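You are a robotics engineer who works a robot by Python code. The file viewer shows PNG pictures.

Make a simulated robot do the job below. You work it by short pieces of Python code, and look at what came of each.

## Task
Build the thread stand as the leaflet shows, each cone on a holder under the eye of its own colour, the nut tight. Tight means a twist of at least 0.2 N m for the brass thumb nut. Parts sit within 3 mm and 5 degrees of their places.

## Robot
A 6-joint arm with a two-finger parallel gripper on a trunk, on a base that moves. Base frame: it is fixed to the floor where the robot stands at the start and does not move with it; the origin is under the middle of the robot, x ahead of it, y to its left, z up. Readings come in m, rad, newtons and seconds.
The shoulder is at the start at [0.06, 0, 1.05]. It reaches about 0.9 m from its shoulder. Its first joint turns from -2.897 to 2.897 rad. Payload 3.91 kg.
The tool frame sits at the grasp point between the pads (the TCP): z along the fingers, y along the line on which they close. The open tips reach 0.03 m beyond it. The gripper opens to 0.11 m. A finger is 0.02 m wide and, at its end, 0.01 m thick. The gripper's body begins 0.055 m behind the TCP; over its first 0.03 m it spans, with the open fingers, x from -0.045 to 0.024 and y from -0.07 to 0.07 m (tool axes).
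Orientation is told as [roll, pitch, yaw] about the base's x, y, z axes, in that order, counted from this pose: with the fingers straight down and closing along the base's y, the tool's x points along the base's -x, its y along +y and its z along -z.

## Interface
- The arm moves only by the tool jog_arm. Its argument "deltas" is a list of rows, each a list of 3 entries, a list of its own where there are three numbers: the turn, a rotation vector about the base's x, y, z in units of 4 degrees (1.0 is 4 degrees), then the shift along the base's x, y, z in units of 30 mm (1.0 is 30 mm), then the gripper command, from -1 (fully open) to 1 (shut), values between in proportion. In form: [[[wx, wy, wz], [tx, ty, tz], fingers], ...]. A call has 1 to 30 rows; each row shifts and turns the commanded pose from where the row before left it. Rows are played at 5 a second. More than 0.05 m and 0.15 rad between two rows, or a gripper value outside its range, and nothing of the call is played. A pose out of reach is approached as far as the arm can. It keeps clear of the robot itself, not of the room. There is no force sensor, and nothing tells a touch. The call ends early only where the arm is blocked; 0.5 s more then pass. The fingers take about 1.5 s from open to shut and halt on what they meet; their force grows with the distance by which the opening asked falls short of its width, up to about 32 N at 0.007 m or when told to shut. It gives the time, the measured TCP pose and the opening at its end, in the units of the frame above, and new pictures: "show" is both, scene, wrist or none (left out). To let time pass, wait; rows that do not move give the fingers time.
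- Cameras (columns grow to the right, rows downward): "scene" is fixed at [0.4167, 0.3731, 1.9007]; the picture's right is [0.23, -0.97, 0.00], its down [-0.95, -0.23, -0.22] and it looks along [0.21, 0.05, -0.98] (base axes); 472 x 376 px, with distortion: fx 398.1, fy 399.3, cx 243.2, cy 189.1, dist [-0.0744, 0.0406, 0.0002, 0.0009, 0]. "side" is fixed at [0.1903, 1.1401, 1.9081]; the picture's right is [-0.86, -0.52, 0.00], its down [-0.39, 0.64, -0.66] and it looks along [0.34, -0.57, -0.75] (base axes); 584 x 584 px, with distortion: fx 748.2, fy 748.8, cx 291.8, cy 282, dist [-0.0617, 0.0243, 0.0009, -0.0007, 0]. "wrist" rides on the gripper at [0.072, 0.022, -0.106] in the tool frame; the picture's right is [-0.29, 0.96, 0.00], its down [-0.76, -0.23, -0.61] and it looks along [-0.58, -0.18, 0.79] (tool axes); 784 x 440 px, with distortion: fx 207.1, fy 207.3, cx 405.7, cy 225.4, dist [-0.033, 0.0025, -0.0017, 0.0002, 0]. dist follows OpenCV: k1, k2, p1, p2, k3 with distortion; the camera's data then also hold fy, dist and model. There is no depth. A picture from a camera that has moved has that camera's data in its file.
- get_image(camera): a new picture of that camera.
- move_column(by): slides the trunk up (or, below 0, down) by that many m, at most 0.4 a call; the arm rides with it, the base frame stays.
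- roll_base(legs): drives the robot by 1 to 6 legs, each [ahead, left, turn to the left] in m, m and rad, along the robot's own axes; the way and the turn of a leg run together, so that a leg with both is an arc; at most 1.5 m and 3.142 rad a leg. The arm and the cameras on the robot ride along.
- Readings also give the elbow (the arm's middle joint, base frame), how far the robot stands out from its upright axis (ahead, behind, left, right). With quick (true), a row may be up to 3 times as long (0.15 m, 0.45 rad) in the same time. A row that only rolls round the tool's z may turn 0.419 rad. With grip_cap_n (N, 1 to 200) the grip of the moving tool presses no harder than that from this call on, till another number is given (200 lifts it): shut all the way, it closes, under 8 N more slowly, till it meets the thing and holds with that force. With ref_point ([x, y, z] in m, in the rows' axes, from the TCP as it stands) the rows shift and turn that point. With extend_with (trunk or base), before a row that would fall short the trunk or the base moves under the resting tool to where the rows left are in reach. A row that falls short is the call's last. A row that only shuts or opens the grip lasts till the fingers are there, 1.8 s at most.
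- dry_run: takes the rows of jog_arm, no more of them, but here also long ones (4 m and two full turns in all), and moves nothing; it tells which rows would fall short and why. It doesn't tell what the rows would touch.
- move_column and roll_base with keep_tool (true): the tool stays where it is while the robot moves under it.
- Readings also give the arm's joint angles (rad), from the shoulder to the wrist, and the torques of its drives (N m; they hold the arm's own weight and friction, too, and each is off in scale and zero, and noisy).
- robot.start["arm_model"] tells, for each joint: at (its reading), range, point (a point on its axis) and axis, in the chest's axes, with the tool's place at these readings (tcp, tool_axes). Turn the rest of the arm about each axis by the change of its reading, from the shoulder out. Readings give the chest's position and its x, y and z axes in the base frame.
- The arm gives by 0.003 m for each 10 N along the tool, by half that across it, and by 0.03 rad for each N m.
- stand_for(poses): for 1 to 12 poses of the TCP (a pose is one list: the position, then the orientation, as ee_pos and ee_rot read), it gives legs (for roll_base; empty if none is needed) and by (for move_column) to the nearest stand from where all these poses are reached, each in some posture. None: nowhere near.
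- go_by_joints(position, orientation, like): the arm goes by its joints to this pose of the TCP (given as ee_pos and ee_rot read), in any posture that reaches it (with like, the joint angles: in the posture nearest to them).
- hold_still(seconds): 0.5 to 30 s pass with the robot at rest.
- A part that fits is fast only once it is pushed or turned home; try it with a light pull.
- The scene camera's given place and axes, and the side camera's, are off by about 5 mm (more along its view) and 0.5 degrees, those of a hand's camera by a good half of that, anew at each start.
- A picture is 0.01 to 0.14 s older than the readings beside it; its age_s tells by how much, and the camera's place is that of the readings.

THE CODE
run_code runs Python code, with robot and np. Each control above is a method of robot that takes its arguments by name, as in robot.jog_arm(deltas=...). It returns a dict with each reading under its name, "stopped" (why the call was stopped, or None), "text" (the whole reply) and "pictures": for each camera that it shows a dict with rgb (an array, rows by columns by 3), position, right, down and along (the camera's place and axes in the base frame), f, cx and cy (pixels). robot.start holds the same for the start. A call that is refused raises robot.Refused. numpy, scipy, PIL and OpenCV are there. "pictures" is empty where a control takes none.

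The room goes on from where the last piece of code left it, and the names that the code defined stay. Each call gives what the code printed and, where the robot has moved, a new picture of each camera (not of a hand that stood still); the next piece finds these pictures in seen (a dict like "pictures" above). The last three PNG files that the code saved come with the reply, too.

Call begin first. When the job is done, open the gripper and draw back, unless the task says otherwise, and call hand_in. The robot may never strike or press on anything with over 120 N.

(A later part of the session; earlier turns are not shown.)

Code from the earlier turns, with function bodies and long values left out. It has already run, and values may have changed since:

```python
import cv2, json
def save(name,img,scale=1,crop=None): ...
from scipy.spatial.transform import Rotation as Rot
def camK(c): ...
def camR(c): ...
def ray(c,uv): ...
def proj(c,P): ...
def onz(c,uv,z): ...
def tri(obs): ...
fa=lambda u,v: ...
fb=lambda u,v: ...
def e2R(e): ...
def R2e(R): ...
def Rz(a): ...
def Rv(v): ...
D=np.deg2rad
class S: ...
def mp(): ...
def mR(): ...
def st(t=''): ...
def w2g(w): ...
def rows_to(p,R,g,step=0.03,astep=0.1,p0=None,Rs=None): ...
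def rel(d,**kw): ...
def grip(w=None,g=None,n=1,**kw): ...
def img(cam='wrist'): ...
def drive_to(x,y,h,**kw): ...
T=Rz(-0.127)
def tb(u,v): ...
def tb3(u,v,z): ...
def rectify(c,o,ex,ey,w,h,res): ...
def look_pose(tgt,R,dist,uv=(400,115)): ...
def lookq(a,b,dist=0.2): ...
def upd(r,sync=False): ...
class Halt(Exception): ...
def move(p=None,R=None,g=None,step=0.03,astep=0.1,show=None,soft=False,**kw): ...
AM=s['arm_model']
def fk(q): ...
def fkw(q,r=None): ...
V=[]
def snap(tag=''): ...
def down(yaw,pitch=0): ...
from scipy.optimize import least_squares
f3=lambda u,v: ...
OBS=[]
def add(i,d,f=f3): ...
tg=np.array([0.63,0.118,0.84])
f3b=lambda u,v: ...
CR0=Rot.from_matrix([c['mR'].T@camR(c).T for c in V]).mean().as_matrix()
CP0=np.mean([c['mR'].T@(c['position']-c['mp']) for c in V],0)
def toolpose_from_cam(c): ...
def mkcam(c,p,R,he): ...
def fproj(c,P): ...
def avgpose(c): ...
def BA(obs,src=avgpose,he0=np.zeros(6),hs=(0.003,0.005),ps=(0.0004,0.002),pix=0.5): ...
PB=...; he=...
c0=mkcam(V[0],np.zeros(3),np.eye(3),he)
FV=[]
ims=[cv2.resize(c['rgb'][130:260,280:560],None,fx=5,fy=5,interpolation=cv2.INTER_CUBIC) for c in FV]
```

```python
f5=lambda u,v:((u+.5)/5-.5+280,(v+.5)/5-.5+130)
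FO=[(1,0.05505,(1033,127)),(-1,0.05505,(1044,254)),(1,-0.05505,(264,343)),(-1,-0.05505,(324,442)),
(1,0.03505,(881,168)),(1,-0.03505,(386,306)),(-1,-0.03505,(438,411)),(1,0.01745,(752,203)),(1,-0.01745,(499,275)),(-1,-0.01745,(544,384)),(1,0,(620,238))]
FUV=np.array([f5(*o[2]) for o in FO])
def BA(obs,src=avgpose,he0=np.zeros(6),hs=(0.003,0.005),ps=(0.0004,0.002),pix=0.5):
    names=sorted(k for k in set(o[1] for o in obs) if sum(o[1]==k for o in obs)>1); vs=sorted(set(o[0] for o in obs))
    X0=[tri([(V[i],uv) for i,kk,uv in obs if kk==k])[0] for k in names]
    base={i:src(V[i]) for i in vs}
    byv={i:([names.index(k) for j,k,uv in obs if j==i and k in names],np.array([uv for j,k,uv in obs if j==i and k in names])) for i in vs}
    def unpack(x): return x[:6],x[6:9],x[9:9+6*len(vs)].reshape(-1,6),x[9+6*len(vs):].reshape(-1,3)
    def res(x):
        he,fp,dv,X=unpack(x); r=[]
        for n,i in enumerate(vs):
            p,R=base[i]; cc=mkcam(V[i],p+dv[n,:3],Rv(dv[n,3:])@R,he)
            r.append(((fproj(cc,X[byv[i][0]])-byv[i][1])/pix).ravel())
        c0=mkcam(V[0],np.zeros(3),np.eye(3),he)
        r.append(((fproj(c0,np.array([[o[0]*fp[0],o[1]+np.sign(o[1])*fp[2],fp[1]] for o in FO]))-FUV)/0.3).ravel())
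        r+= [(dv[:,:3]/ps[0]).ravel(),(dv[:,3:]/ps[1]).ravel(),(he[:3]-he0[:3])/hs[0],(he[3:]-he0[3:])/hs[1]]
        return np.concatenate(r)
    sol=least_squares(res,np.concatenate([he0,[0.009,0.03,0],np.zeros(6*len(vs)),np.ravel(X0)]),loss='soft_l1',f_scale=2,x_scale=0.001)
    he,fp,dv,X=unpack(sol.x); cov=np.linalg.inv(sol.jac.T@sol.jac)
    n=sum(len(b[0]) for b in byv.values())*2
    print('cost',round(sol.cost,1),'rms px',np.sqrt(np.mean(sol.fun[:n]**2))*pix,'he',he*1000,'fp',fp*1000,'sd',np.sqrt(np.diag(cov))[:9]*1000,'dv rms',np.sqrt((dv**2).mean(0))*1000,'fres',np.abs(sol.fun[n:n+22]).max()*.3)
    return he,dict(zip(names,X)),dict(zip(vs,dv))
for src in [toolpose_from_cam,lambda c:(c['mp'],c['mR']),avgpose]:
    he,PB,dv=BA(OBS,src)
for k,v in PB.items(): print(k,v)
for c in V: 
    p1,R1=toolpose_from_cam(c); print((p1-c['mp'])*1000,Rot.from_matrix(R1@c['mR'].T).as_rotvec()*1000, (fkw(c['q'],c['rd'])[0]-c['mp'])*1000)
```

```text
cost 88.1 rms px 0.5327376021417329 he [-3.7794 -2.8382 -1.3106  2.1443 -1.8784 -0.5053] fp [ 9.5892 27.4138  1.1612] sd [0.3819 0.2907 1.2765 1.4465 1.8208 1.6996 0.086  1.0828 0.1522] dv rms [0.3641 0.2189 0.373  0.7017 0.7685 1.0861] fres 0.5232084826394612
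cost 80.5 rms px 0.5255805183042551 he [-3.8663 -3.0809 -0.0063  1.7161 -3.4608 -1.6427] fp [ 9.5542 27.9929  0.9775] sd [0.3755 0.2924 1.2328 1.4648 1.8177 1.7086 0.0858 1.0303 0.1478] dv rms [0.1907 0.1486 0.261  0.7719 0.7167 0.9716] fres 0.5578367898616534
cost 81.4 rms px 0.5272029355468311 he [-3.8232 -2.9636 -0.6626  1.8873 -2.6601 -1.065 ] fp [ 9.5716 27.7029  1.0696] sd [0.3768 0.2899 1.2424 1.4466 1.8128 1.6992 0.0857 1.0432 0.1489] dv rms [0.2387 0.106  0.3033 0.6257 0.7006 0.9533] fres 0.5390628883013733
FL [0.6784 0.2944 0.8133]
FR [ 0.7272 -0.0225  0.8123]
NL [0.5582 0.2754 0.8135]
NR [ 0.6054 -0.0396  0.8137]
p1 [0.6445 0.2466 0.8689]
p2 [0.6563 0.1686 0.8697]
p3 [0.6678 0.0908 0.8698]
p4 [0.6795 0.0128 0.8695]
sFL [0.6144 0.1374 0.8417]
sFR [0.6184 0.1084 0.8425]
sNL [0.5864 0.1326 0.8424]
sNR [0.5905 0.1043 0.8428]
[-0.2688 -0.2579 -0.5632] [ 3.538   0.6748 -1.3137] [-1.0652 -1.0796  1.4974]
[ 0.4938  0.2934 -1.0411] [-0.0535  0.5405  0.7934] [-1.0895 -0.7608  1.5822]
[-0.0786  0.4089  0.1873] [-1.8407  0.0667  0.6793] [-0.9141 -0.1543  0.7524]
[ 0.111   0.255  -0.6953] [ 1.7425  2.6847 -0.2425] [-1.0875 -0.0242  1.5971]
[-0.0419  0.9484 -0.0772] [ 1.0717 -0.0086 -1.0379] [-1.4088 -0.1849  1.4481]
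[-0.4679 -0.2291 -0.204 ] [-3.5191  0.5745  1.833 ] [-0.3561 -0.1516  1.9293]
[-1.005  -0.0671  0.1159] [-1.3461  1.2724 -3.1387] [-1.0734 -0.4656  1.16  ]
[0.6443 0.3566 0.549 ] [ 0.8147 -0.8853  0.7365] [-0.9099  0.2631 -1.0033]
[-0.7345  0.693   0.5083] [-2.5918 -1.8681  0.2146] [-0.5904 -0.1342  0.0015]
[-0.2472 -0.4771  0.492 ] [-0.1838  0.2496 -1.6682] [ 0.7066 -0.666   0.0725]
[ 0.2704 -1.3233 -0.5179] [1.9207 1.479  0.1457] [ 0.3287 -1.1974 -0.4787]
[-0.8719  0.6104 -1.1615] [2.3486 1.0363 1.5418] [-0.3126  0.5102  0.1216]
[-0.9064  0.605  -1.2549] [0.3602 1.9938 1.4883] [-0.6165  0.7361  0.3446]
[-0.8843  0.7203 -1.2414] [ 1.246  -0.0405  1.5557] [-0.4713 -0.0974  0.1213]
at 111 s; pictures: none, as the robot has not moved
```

```python
HE=he.copy()
def cal(c):
    p,R=avgpose(c); return mkcam(c,p,R,HE)
def tcam(c): return mkcam(c,np.zeros(3),np.eye(3),HE)
CAMp=CP0+HE[:3]; CAMR=Rv(HE[3:])@CR0
move([0.62,0.25,1.05],down(0.13))
r=drive_to(*tb(0.175,0.54),0.05); st()
print(T@np.array(S.r['robot x, y, heading'][:2]+[0]))
n0=len(V)
for p,yaw,pit in [([0.78,0.42,0.99],0,10),([0.78,0.56,0.99],0,10),([0.78,0.70,0.99],0,10),([0.66,0.70,1.01],0,0),([0.66,0.55,1.01],0,0),([0.66,0.40,1.01],0,0)]:
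    move(p,down(D(yaw),D(pit))); c=snap('mat'); st()
print(n0)
def pair(i,j,name): save(name,np.vstack([V[i]['rgb'][:260,150:670],V[j]['rgb'][:260,150:670]]),3)
pair(n0,n0+1,'a.png');pair(n0+2,n0+3,'b.png');pair(n0+4,n0+5,'c.png')
```

```text
t 115.2 pos [0.6255 0.5005 1.0503] rot [ 0.001 -0.002  0.055] w 0.11 | err mm [0. 0. 0.] deg [0. 0. 0.]
   q [ 0.18   0.504  0.     1.363  0.     1.272 -0.182] tau [ -1.13 -15.13   0.82  -6.14  -0.18   0.09  -0.03] base [0.1061, 0.5549, 0.055] chestz 1.0491
[0.1755 0.537  0.    ]
 t 117.0 pos [0.7783 0.4197 0.9901] rot [ 0.003 -0.169 -0.001] w 0.11 | err mm [-1.7 -0.3  0.1] deg [ 0.17  0.32 -0.03]
   q [ 0.291  0.923  0.     0.86   0.045  1.194 -0.251] tau [ -1.17 -22.52   0.78  -6.35  -0.08  -0.19  -0.08] base [0.1061, 0.5548, 0.055] chestz 1.0491
 t 119.0 pos [0.7786 0.5593 0.9919] rot [ 0.001 -0.169  0.001] w 0.11 | err mm [-1.4 -0.7  1.9] deg [0.06 0.32 0.07]
   q [0.052 0.873 0.    0.949 0.002 1.148 0.   ] tau [ -0.72 -22.01   0.83  -6.27  -0.02  -0.21  -0.12] base [0.1061, 0.5548, 0.055] chestz 1.0491
 t 120.4 pos [0.7802 0.6999 0.9901] rot [-0.001 -0.168  0.001] w 0.11 | err mm [ 0.2 -0.1  0.1] deg [-0.06  0.37  0.05]
   q [-0.185  0.925  0.     0.855 -0.044  1.196  0.253] tau [ -0.35 -22.97   0.83  -6.28  -0.05  -0.23  -0.12] base [0.1061, 0.5548, 0.055] chestz 1.0491
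 t 121.9 pos [0.6568 0.6991 1.011 ] rot [-0.001  0.004  0.003] w 0.11 | err mm [-3.2 -0.9  1. ] deg [-0.06  0.23  0.17]
   q [-0.223  0.674  0.     1.223  0.002  1.246  0.276] tau [ -0.53 -17.79   0.81  -6.26   0.     0.15  -0.12] base [0.1061, 0.5548, 0.055] chestz 1.049
 t 123.4 pos [0.661  0.548  1.0094] rot [0.001 0.006 0.003] w 0.11 | err mm [ 1.  -2.  -0.6] deg [0.06 0.34 0.17]
   q [ 0.075  0.635  0.     1.292  0.002  1.22  -0.023] tau [ -1.43 -17.78   0.81  -5.82  -0.18   0.02  -0.03] base [0.1061, 0.5549, 0.055] chestz 1.0491
 t 125.5 pos [0.6596 0.3978 1.0084] rot [-0.001  0.006  0.003] w 0.11 | err mm [-0.4 -2.2 -1.6] deg [-0.06  0.34  0.17]
   q [ 0.365  0.695  0.     1.196  0.     1.255 -0.312] tau [ -1.24 -18.87   0.86  -5.87  -0.12   0.01  -0.04] base [0.1061, 0.5548, 0.055] chestz 1.0491
14
at 126 s; pictures: scene, wrist, side, a.png, b.png, c.png
```

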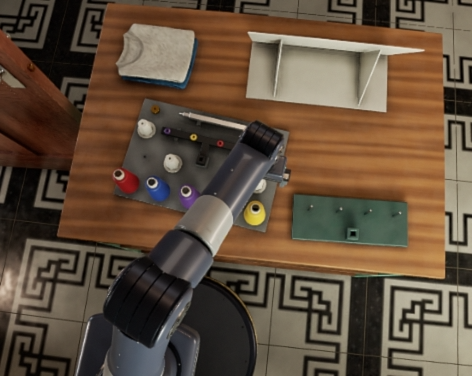

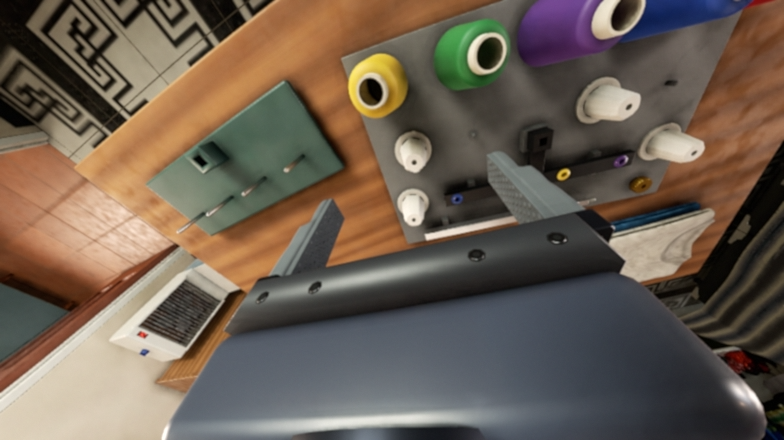

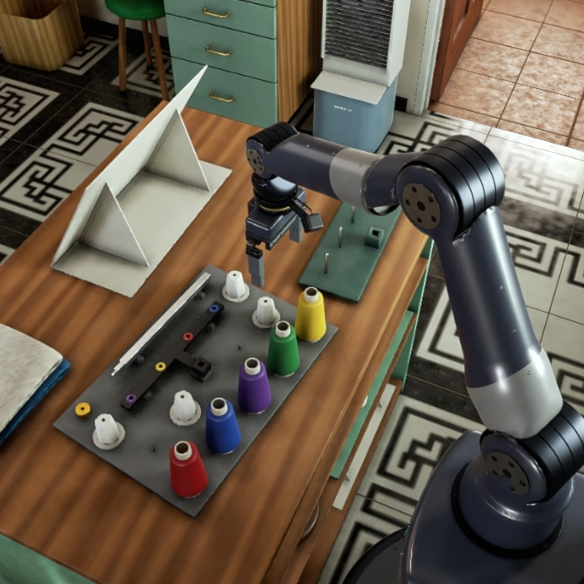

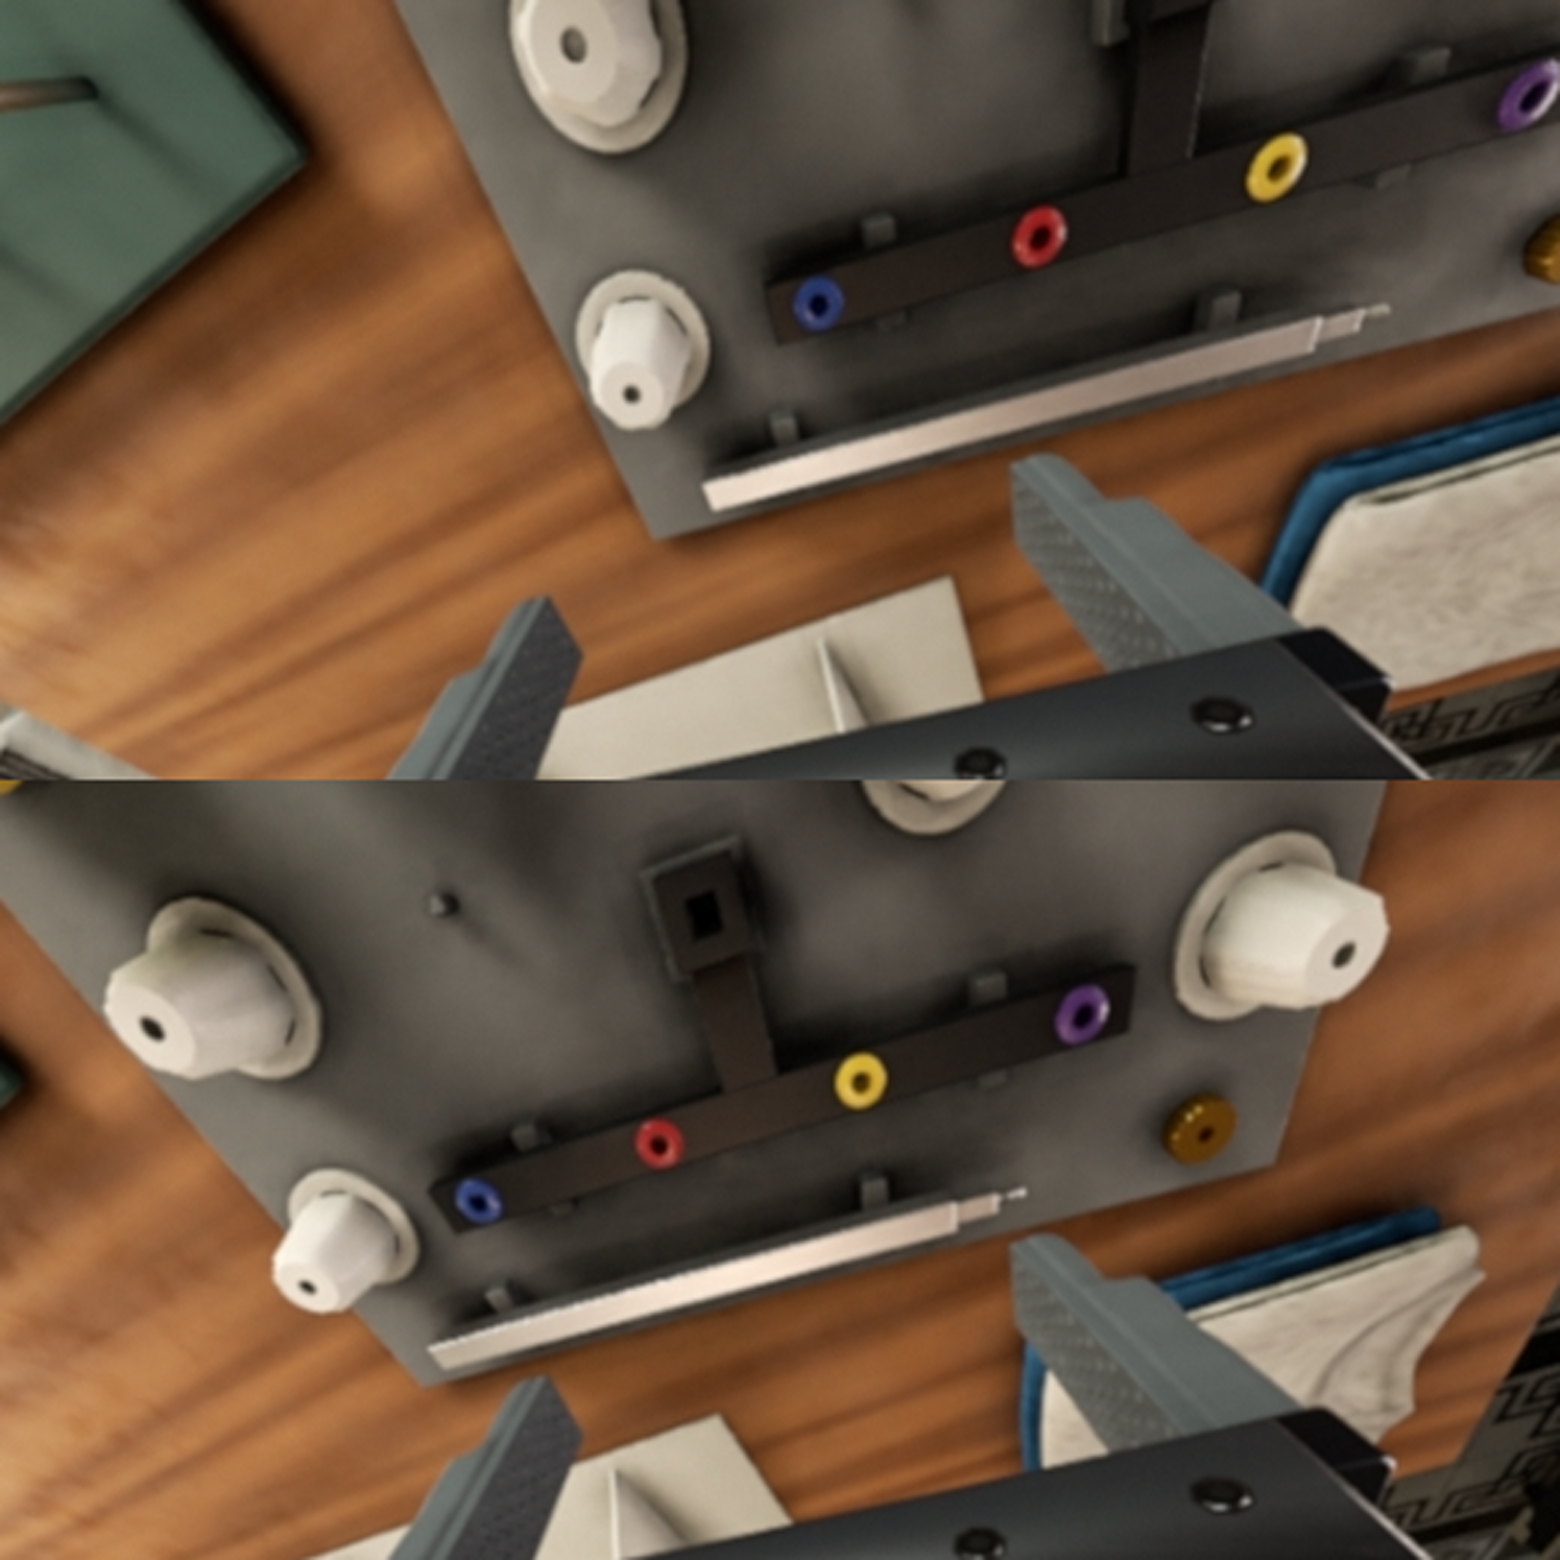

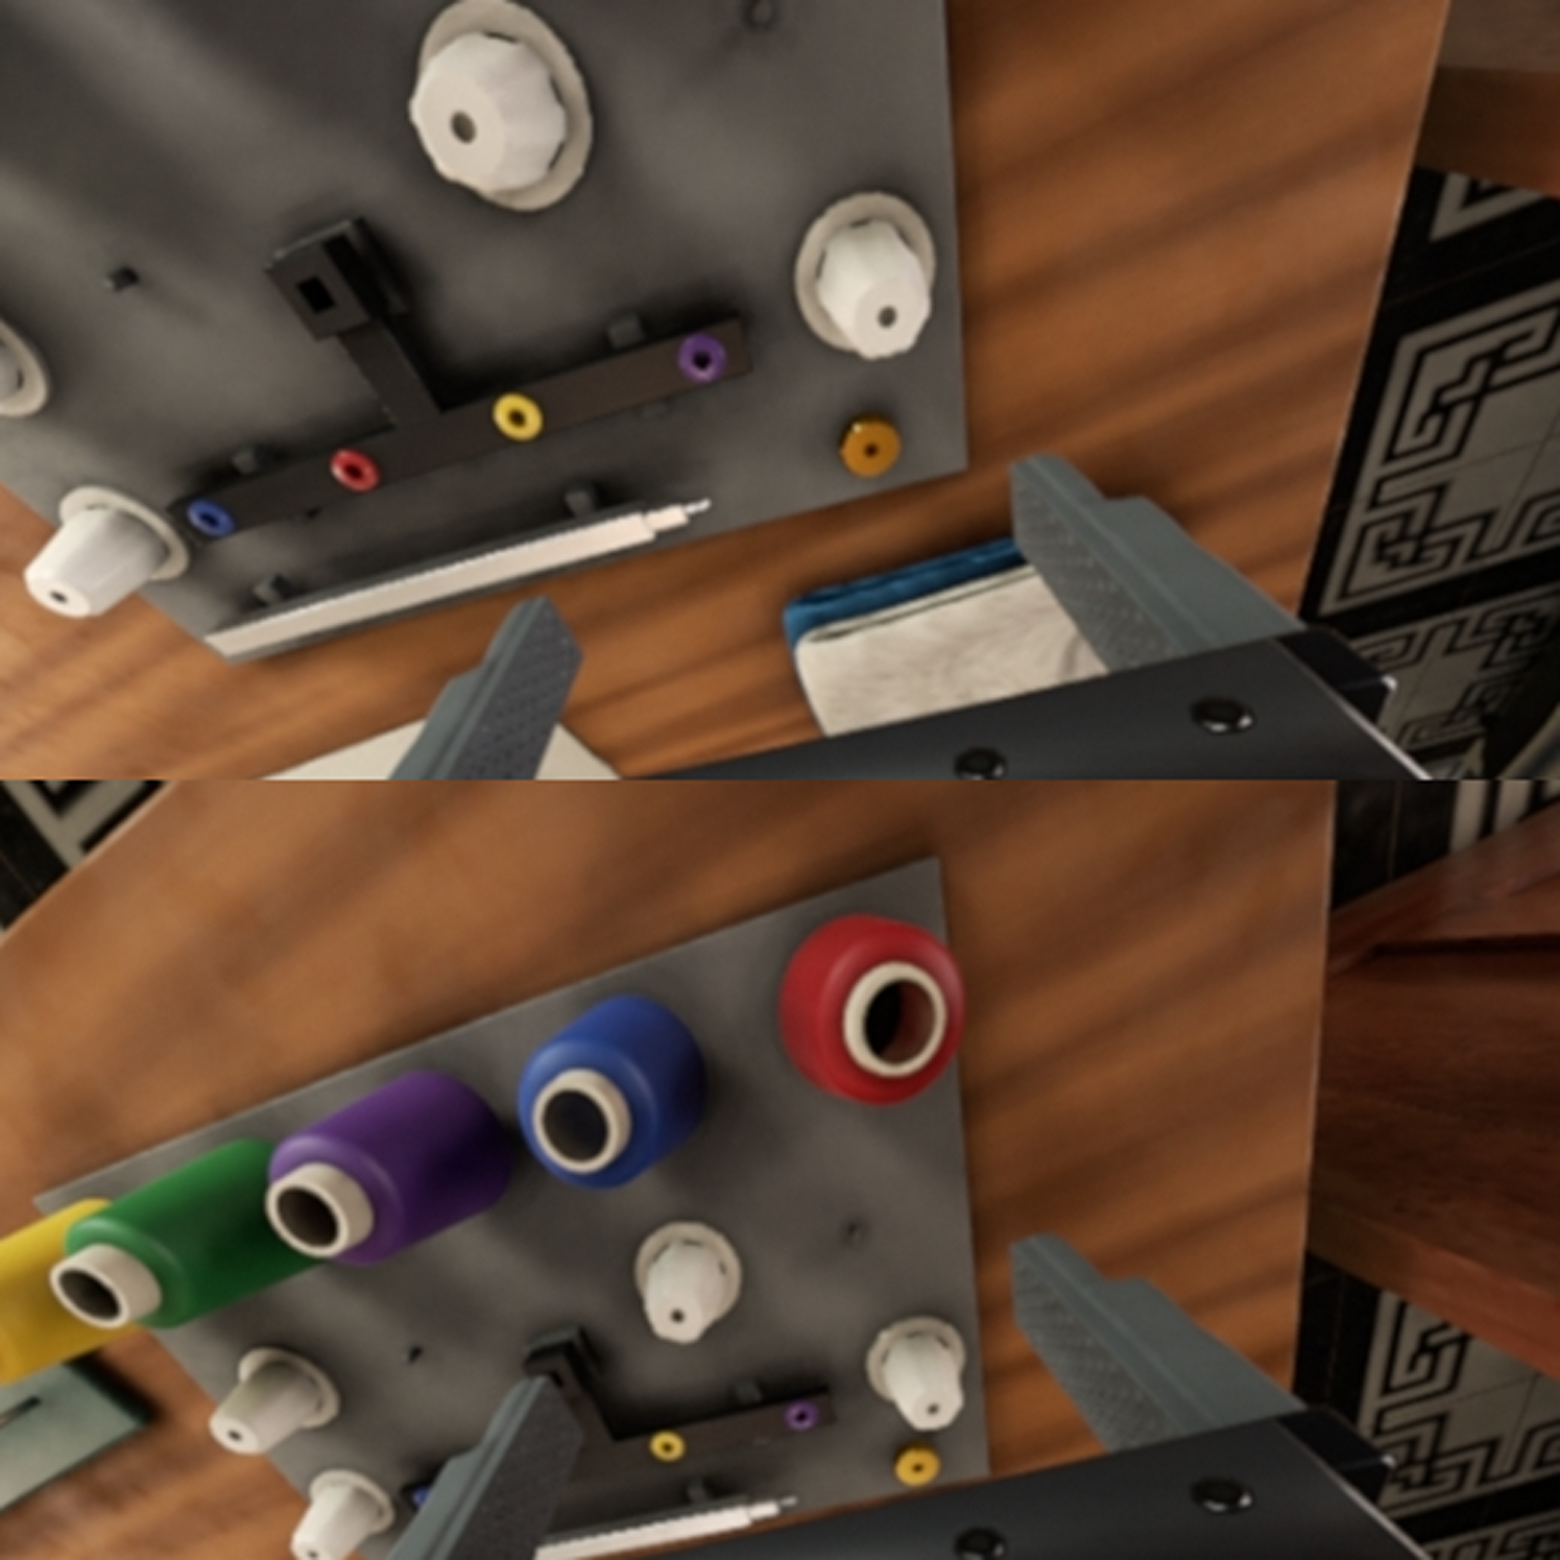

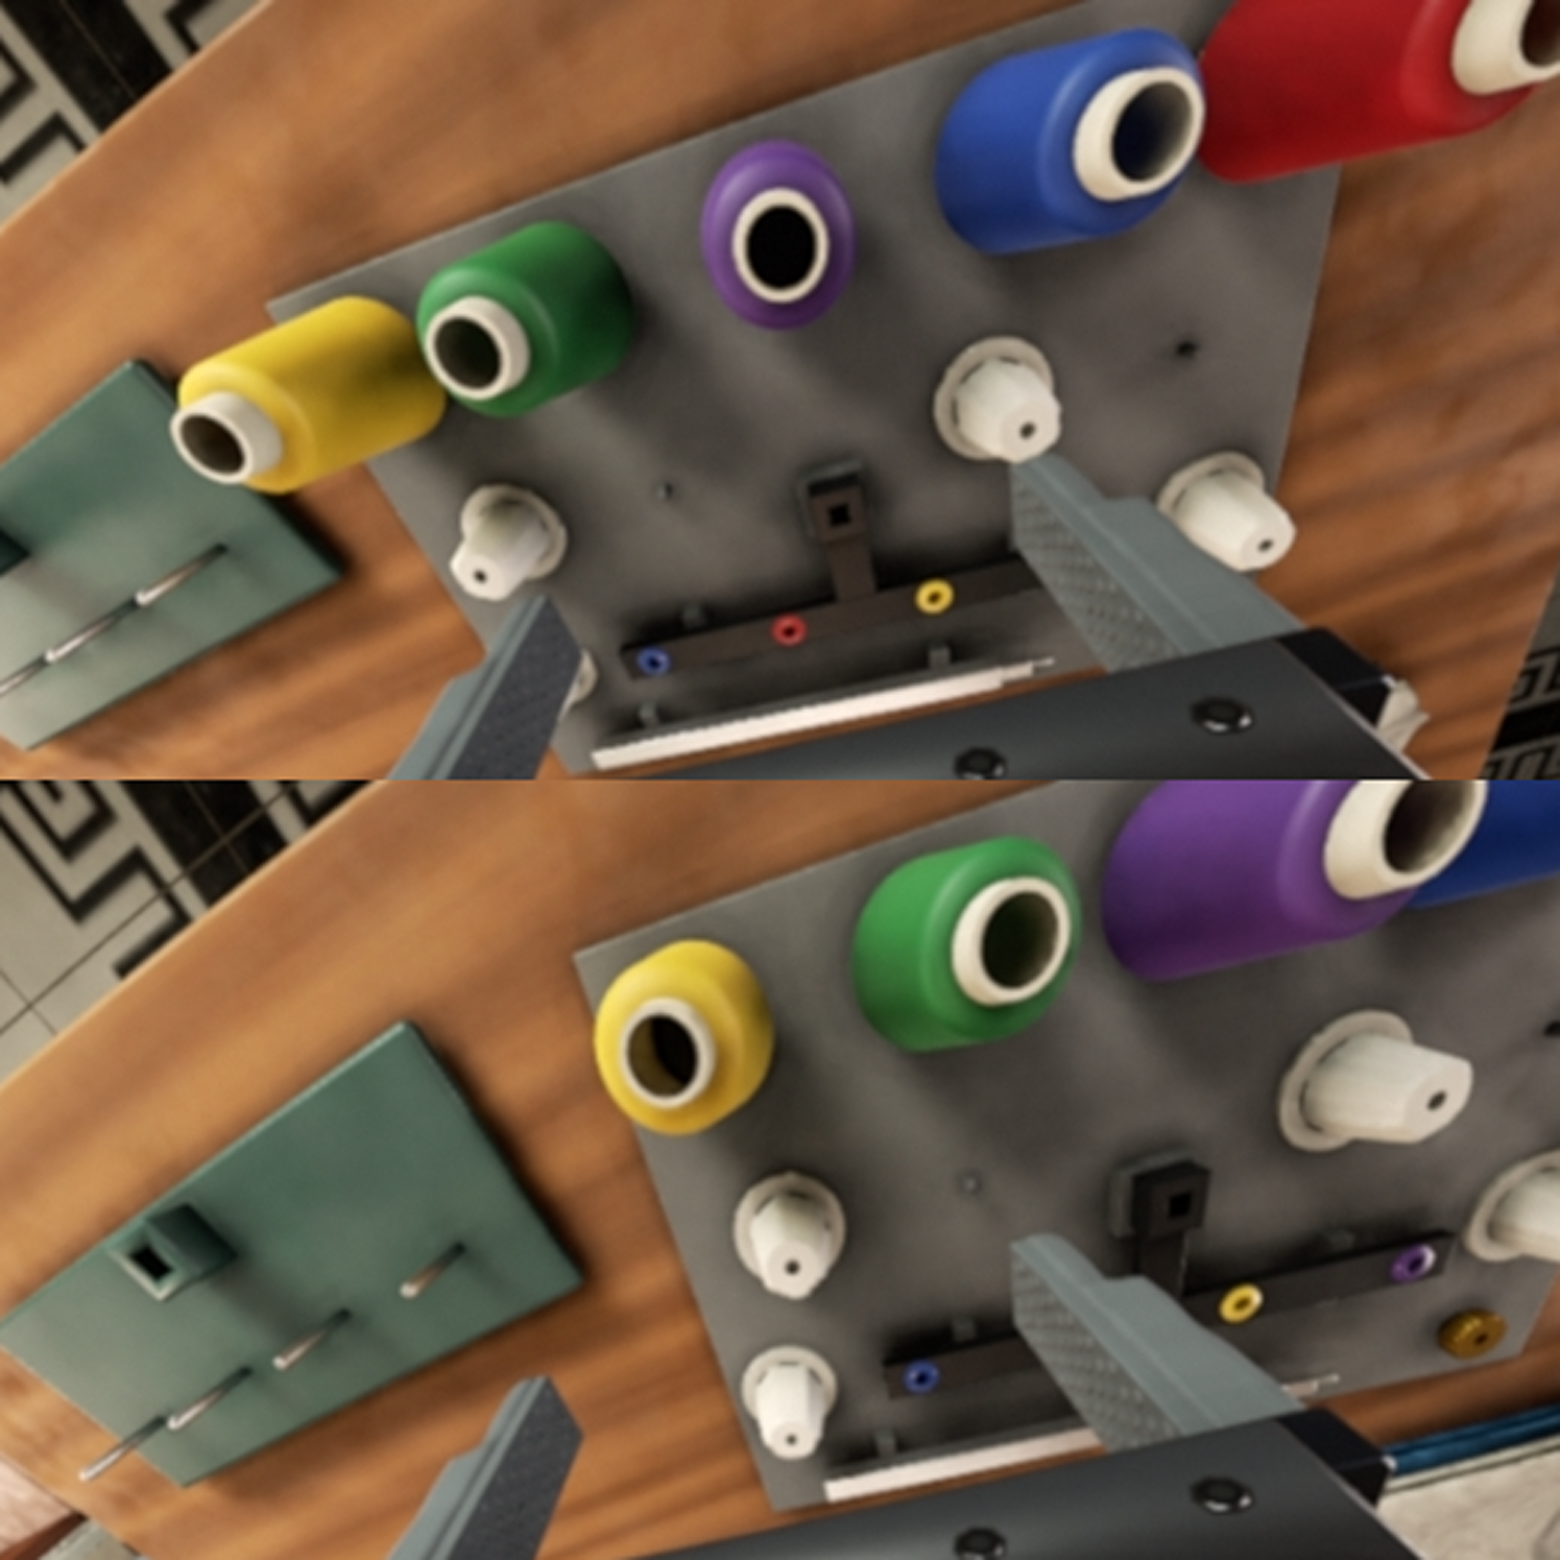

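```python
add(14,dict(h3=(573,45),h4=(631,394),eB=(818,304),eR=(1040,237),eY=(1277,167),eP=(1531,95),mFN=(702,482),mFF=(713,511),mSN=(1318,317),mSF=(1314,350),mT=(1390,309),matFR=(657,539)))
add(15,dict(h3=(152,1028),h4=(306,1286),h1=(1344,955),eB=(478,1201),eR=(659,1144),eY=(861,1081),eP=(1083,1014),hub=(704,913),nut=(1205,1133),mFN=(428,1349),mFF=(441,1371),mSN=(955,1202),mSF=(957,1230),mT=(1026,1192),matFR=(425,1386),matFL=(1275,1163)),f3b)
add(16,dict(h2=(463,126),h1=(887,316),h4=(59,596),eB=(211,518),eR=(355,470),eY=(518,417),eP=(702,358),hub=(315,294),nut=(871,450),mFN=(205,637),mFF=(222,655),mSN=(644,513),mSF=(653,539),mT=(709,504),matFL=(967,468)))
add(17,dict(red=(895,1020),blue=(577,1123),purple=(308,1214),green=(90,1289),h2=(678,1316),h1=(932,1409),h3=(234,1435),h4=(312,1554),eY=(667,1446),eP=(801,1415),nut=(917,1467),matNR=(33,1197)),f3b)
add(18,dict(yellow=(212,442),green=(467,349),purple=(781,245),blue=(1153,127),h2=(1028,430),h1=(1265,545),h3=(480,576),eB=(653,662),eR=(789,631),eY=(934,597),hub=(839,514),matNR=(267,303),mFN=(592,753),mFF=(597,769)))
add(19,dict(yellow=(665,1055),green=(1018,938),h3=(792,1267),h4=(791,1440),h2=(1437,1100),eB=(921,1377),eY=(1241,1304),eP=(1413,1263),hub=(1179,1205),nut=(1479,1336),matNR=(575,955),p1=(408,1290),p2=(281,1361),p3=(175,1423),p4=(85,1474)),f3b)
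he,PB,dv=BA(OBS)
for k,v in PB.items(): print(k,v)
for i in dv: print(i,dv[i]*1000)
```

```text
cost 94.0 rms px 0.3915945124087078 he [-4.0764 -3.1526  1.0705  1.3964 -2.5635 -1.7887] fp [ 9.5359 28.9673  0.9277] sd [0.3234 0.2146 0.8277 1.1863 1.6415 1.0559 0.0828 0.7994 0.1259] dv rms [0.2121 0.1637 0.2715 0.944  0.7    0.8052] fres 0.5530103783804066
FL [0.6779 0.293  0.8135]
FR [ 0.7265 -0.0213  0.8124]
NL [0.5587 0.2741 0.8137]
NR [ 0.6057 -0.0383  0.8138]
blue [0.6035 0.6579 0.9255]
eB [0.7698 0.4466 0.8341]
eP [0.775  0.6807 0.8339]
eR [0.7716 0.5248 0.8346]
eY [0.7734 0.6026 0.8341]
green [0.5992 0.4774 0.9245]
h1 [0.7722 0.747  0.8608]
h2 [0.6906 0.6452 0.8612]
h3 [0.6851 0.4002 0.8608]
h4 [0.7697 0.3763 0.8609]
hub [0.7123 0.5649 0.8416]
mFF [0.8346 0.3823 0.8394]
mFN [0.8226 0.3825 0.8364]
mSF [0.8406 0.6314 0.8381]
mSN [0.8295 0.632  0.8343]
mT [0.8352 0.6614 0.8327]
matFL [0.8671 0.7804 0.8114]
matFR [0.8581 0.3432 0.8102]
matNR [0.5595 0.3489 0.8093]
nut [0.8354 0.7365 0.8261]
p1 [0.6443 0.2453 0.869 ]
p2 [0.6561 0.1682 0.8694]
p3 [0.6675 0.0911 0.8695]
p4 [0.6792 0.0137 0.8691]
purple [0.6016 0.5676 0.9251]
sFL [0.6146 0.1372 0.8416]
sFR [0.6186 0.1085 0.8424]
sNL [0.5867 0.1325 0.8423]
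sNR [0.5908 0.1044 0.8427]
yellow [0.5976 0.3879 0.9258]
0 [ 0.076  -0.2032 -0.0334 -0.6254 -0.0068  0.2839]
1 [0.0017 0.0309 0.3497 0.2005 0.246  1.2075]
2 [ 0.2222  0.0973 -0.582   0.7492 -0.8904 -1.1554]
3 [-0.3016  0.0065  0.5411 -0.2467  1.2877  0.6816]
4 [-0.4447 -0.2864  0.1767 -0.0007  0.2732  1.8719]
5 [ 0.1008  0.08    0.0931 -0.7708 -1.1288 -0.6499]
6 [ 0.3984 -0.0242 -0.0667  0.6535 -0.356  -0.0589]
7 [-0.1954  0.0689 -0.5663 -0.3192 -0.3993 -0.6175]
8 [-0.1316  0.056   0.1019  0.1213  0.4727  0.1057]
9 [ 0.174  -0.0241  0.0154  1.3136 -0.4928 -1.0656]
14 [ 0.242  -0.3157  0.0716 -0.7298 -0.8349  0.392 ]
15 [-0.1854  0.1197 -0.0451  0.6581  0.8968  0.3587]
16 [-0.0002 -0.0769  0.0254 -1.4015  0.0851  0.0966]
17 [ 0.0176 -0.0466  0.0783  0.1668 -0.4573  0.6707]
18 [-0.1166  0.1408 -0.1686  0.1444  0.9622 -0.0835]
19 [ 0.1207  0.3711 -0.0824  2.7133 -0.7646 -0.9104]
at 126 s; pictures: none, as the robot has not moved
```

```python
HE=he.copy(); CAMp=CP0+HE[:3]; CAMR=Rv(HE[3:])@CR0
QR=np.array(AM['range'])
def chest(base=None,z=None):
    if base is None: base=S.r['robot x, y, heading']
    if z is None: z=S.r['chest position'][2]
    return dict({'chest axes':Rz(base[2]).T,'chest position':[base[0],base[1],z]})
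def ik(p,R,q0,ch=None):
    ch=chest() if ch is None else ch
    q=np.array(q0,float); idx=[0,1,3,4,5,6]
    for it in range(40):
        pp,RR=fkw(q,ch); e=np.concatenate([p-pp,Rot.from_matrix(R@RR.T).as_rotvec()*0.3])
        if np.linalg.norm(e)<1e-5: break
        J=np.zeros((6,6))
        for n,i in enumerate(idx):
            q2=q.copy();q2[i]+=1e-5;p2,R2=fkw(q2,ch)
            J[:,n]=np.concatenate([p2-pp,Rot.from_matrix(R2@RR.T).as_rotvec()*0.3])/1e-5
        dq=np.linalg.solve(J.T@J+1e-6*np.eye(6),J.T@e); m=np.abs(dq).max()
        q[idx]+=dq*min(1,0.3/m)
    return q,np.linalg.norm(e)
def chk(way,q0=None,ch=None,p0=None,Rs=None,v=True):
    q=np.array(S.r['joint angles'] if q0 is None else q0); p0=S.p if p0 is None else p0; Rs=S.R if Rs is None else Rs; ok=True
    for p,R in way:
        p=np.array(p,float); dw=Rot.from_matrix(R@Rs.T).as_rotvec(); n=int(max(1,np.linalg.norm(p-p0)/0.04,np.linalg.norm(dw)/0.15))+1
        m5=9;mr=9;me=0
        for k in range(1,n+1):
            q,e=ik(p0+(p-p0)*k/n,Rv(dw*k/n)@Rs,q,ch); m5=min(m5,abs(q[5])); me=max(me,e)
            mr=min(mr,np.min(np.delete(np.minimum(q-QR[:,0],QR[:,1]-q),2)))
        if v: print('  q',np.round(q,2),'min|q5| %.2f margin %.2f err %.4f'%(m5,mr,me))
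        ok&=(me<1e-3 and mr>0.02); p0,Rs=p,R
    return ok,q
MY=-0.0215
Rg=down(np.pi/2+MY,D(-30))
way=[([0.80,0.45,1.0],down(0.8,0)),(np.array([0.826,0.47,0.93]),Rg),(np.array([0.832,0.69,0.93]),Rg)]
print(chk(way))
Ra=down(0,D(30)); way2=[([0.80,0.62,1.0],down(0,0.2)),(look_pose(np.array([0.835,0.63,0.835]),Ra,0.20),Ra),(look_pose(np.array([0.83,0.43,0.835]),Ra,0.20),Ra)]
print(way2[1][0],chk(way2))
```

```text
q [ 0.22  1.09  0.    0.51 -0.    1.54 -0.97] min|q5| 1.29 margin 0.46 err 0.0000
  q [ 0.03  1.25  0.    0.48 -0.53  1.45 -1.45] min|q5| 1.45 margin 0.40 err 0.0000
  q [-0.28  1.47  0.    0.03 -0.49  1.81 -1.28] min|q5| 1.49 margin -0.00 err 0.0099
(np.False_, array([-0.2827,  1.4733,  0.    ,  0.0333, -0.4926,  1.8056, -1.2831]))
  q [-0.05  0.92  0.    0.83 -0.02  1.19  0.11] min|q5| 1.18 margin 0.78 err 0.0000
  q [-0.07  0.93  0.    1.12 -0.11  0.58  0.2 ] min|q5| 0.58 margin 0.91 err 0.0000
  q [ 0.29  0.94  0.    1.09  0.21  0.61 -0.38] min|q5| 0.56 margin 1.05 err 0.0000
[0.8216 0.6255 0.9335] (np.True_, array([ 0.2914,  0.943 ,  0.    ,  1.0893,  0.2057,  0.6082, -0.3755]))
at 126 s; pictures: none, as the robot has not moved
```

```python
n0=len(V)
for i,(p,R) in enumerate(way2):
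    move(p,R,astep=0.14)
    if i>0: snap('mast'); st()
move([0.81,0.45,0.96],down(0.8,0),astep=0.14)
move([0.826,0.43,0.915],Rg,astep=0.14); snap('mast'); st()
move([0.828,0.56,0.915],Rg,astep=0.14); snap('mast'); st()
print(n0)
pair(n0,n0+1,'a.png');pair(n0+2,n0+3,'b.png')
```

```text
t 129.6 pos [0.8206 0.6227 0.9346] rot [-0.003 -0.521  0.002] w 0.11 | err mm [-1.  -2.8  1.1] deg [-0.15  0.15  0.03]
   q [-0.063  0.92   0.     1.127 -0.108  0.578  0.19 ] tau [ -1.41 -22.25   0.83  -6.28  -0.22  -0.62  -0.04] base [0.1061, 0.5548, 0.055] chestz 1.0491
 t 131.5 pos [0.8168 0.4245 0.9317] rot [-0.001 -0.521  0.002] w 0.11 | err mm [ 0.2 -1.  -1.8] deg [-0.05  0.15  0.09]
   q [ 0.291  0.944  0.     1.093  0.208  0.607 -0.38 ] tau [ -1.47 -22.65   0.82  -5.92  -0.07  -0.6   -0.03] base [0.1061, 0.5549, 0.055] chestz 1.0491
 t 136.0 pos [0.8249 0.4287 0.9156] rot [0.    0.526 1.555] w 0.11 | err mm [-1.1 -1.3  0.6] deg [-0.14  0.    0.33]
   q [ 0.094  1.255  0.     0.52  -0.534  1.382 -1.487] tau [ -0.66 -25.26   0.78  -6.58  -0.67   0.21  -0.11] base [0.1061, 0.5548, 0.055] chestz 1.0497
 t 137.5 pos [0.8295 0.5562 0.9148] rot [0.    0.526 1.553] w 0.11 | err mm [ 1.5 -3.8 -0.2] deg [-0.14  0.    0.21]
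   q [-0.098  1.309  0.     0.41  -0.518  1.525 -1.349] tau [ -0.62 -26.42   0.82  -6.25  -0.59   0.1   -0.13] base [0.1061, 0.5548, 0.055] chestz 1.0497
20
at 137 s; pictures: scene, wrist, side, a.png, b.png
```

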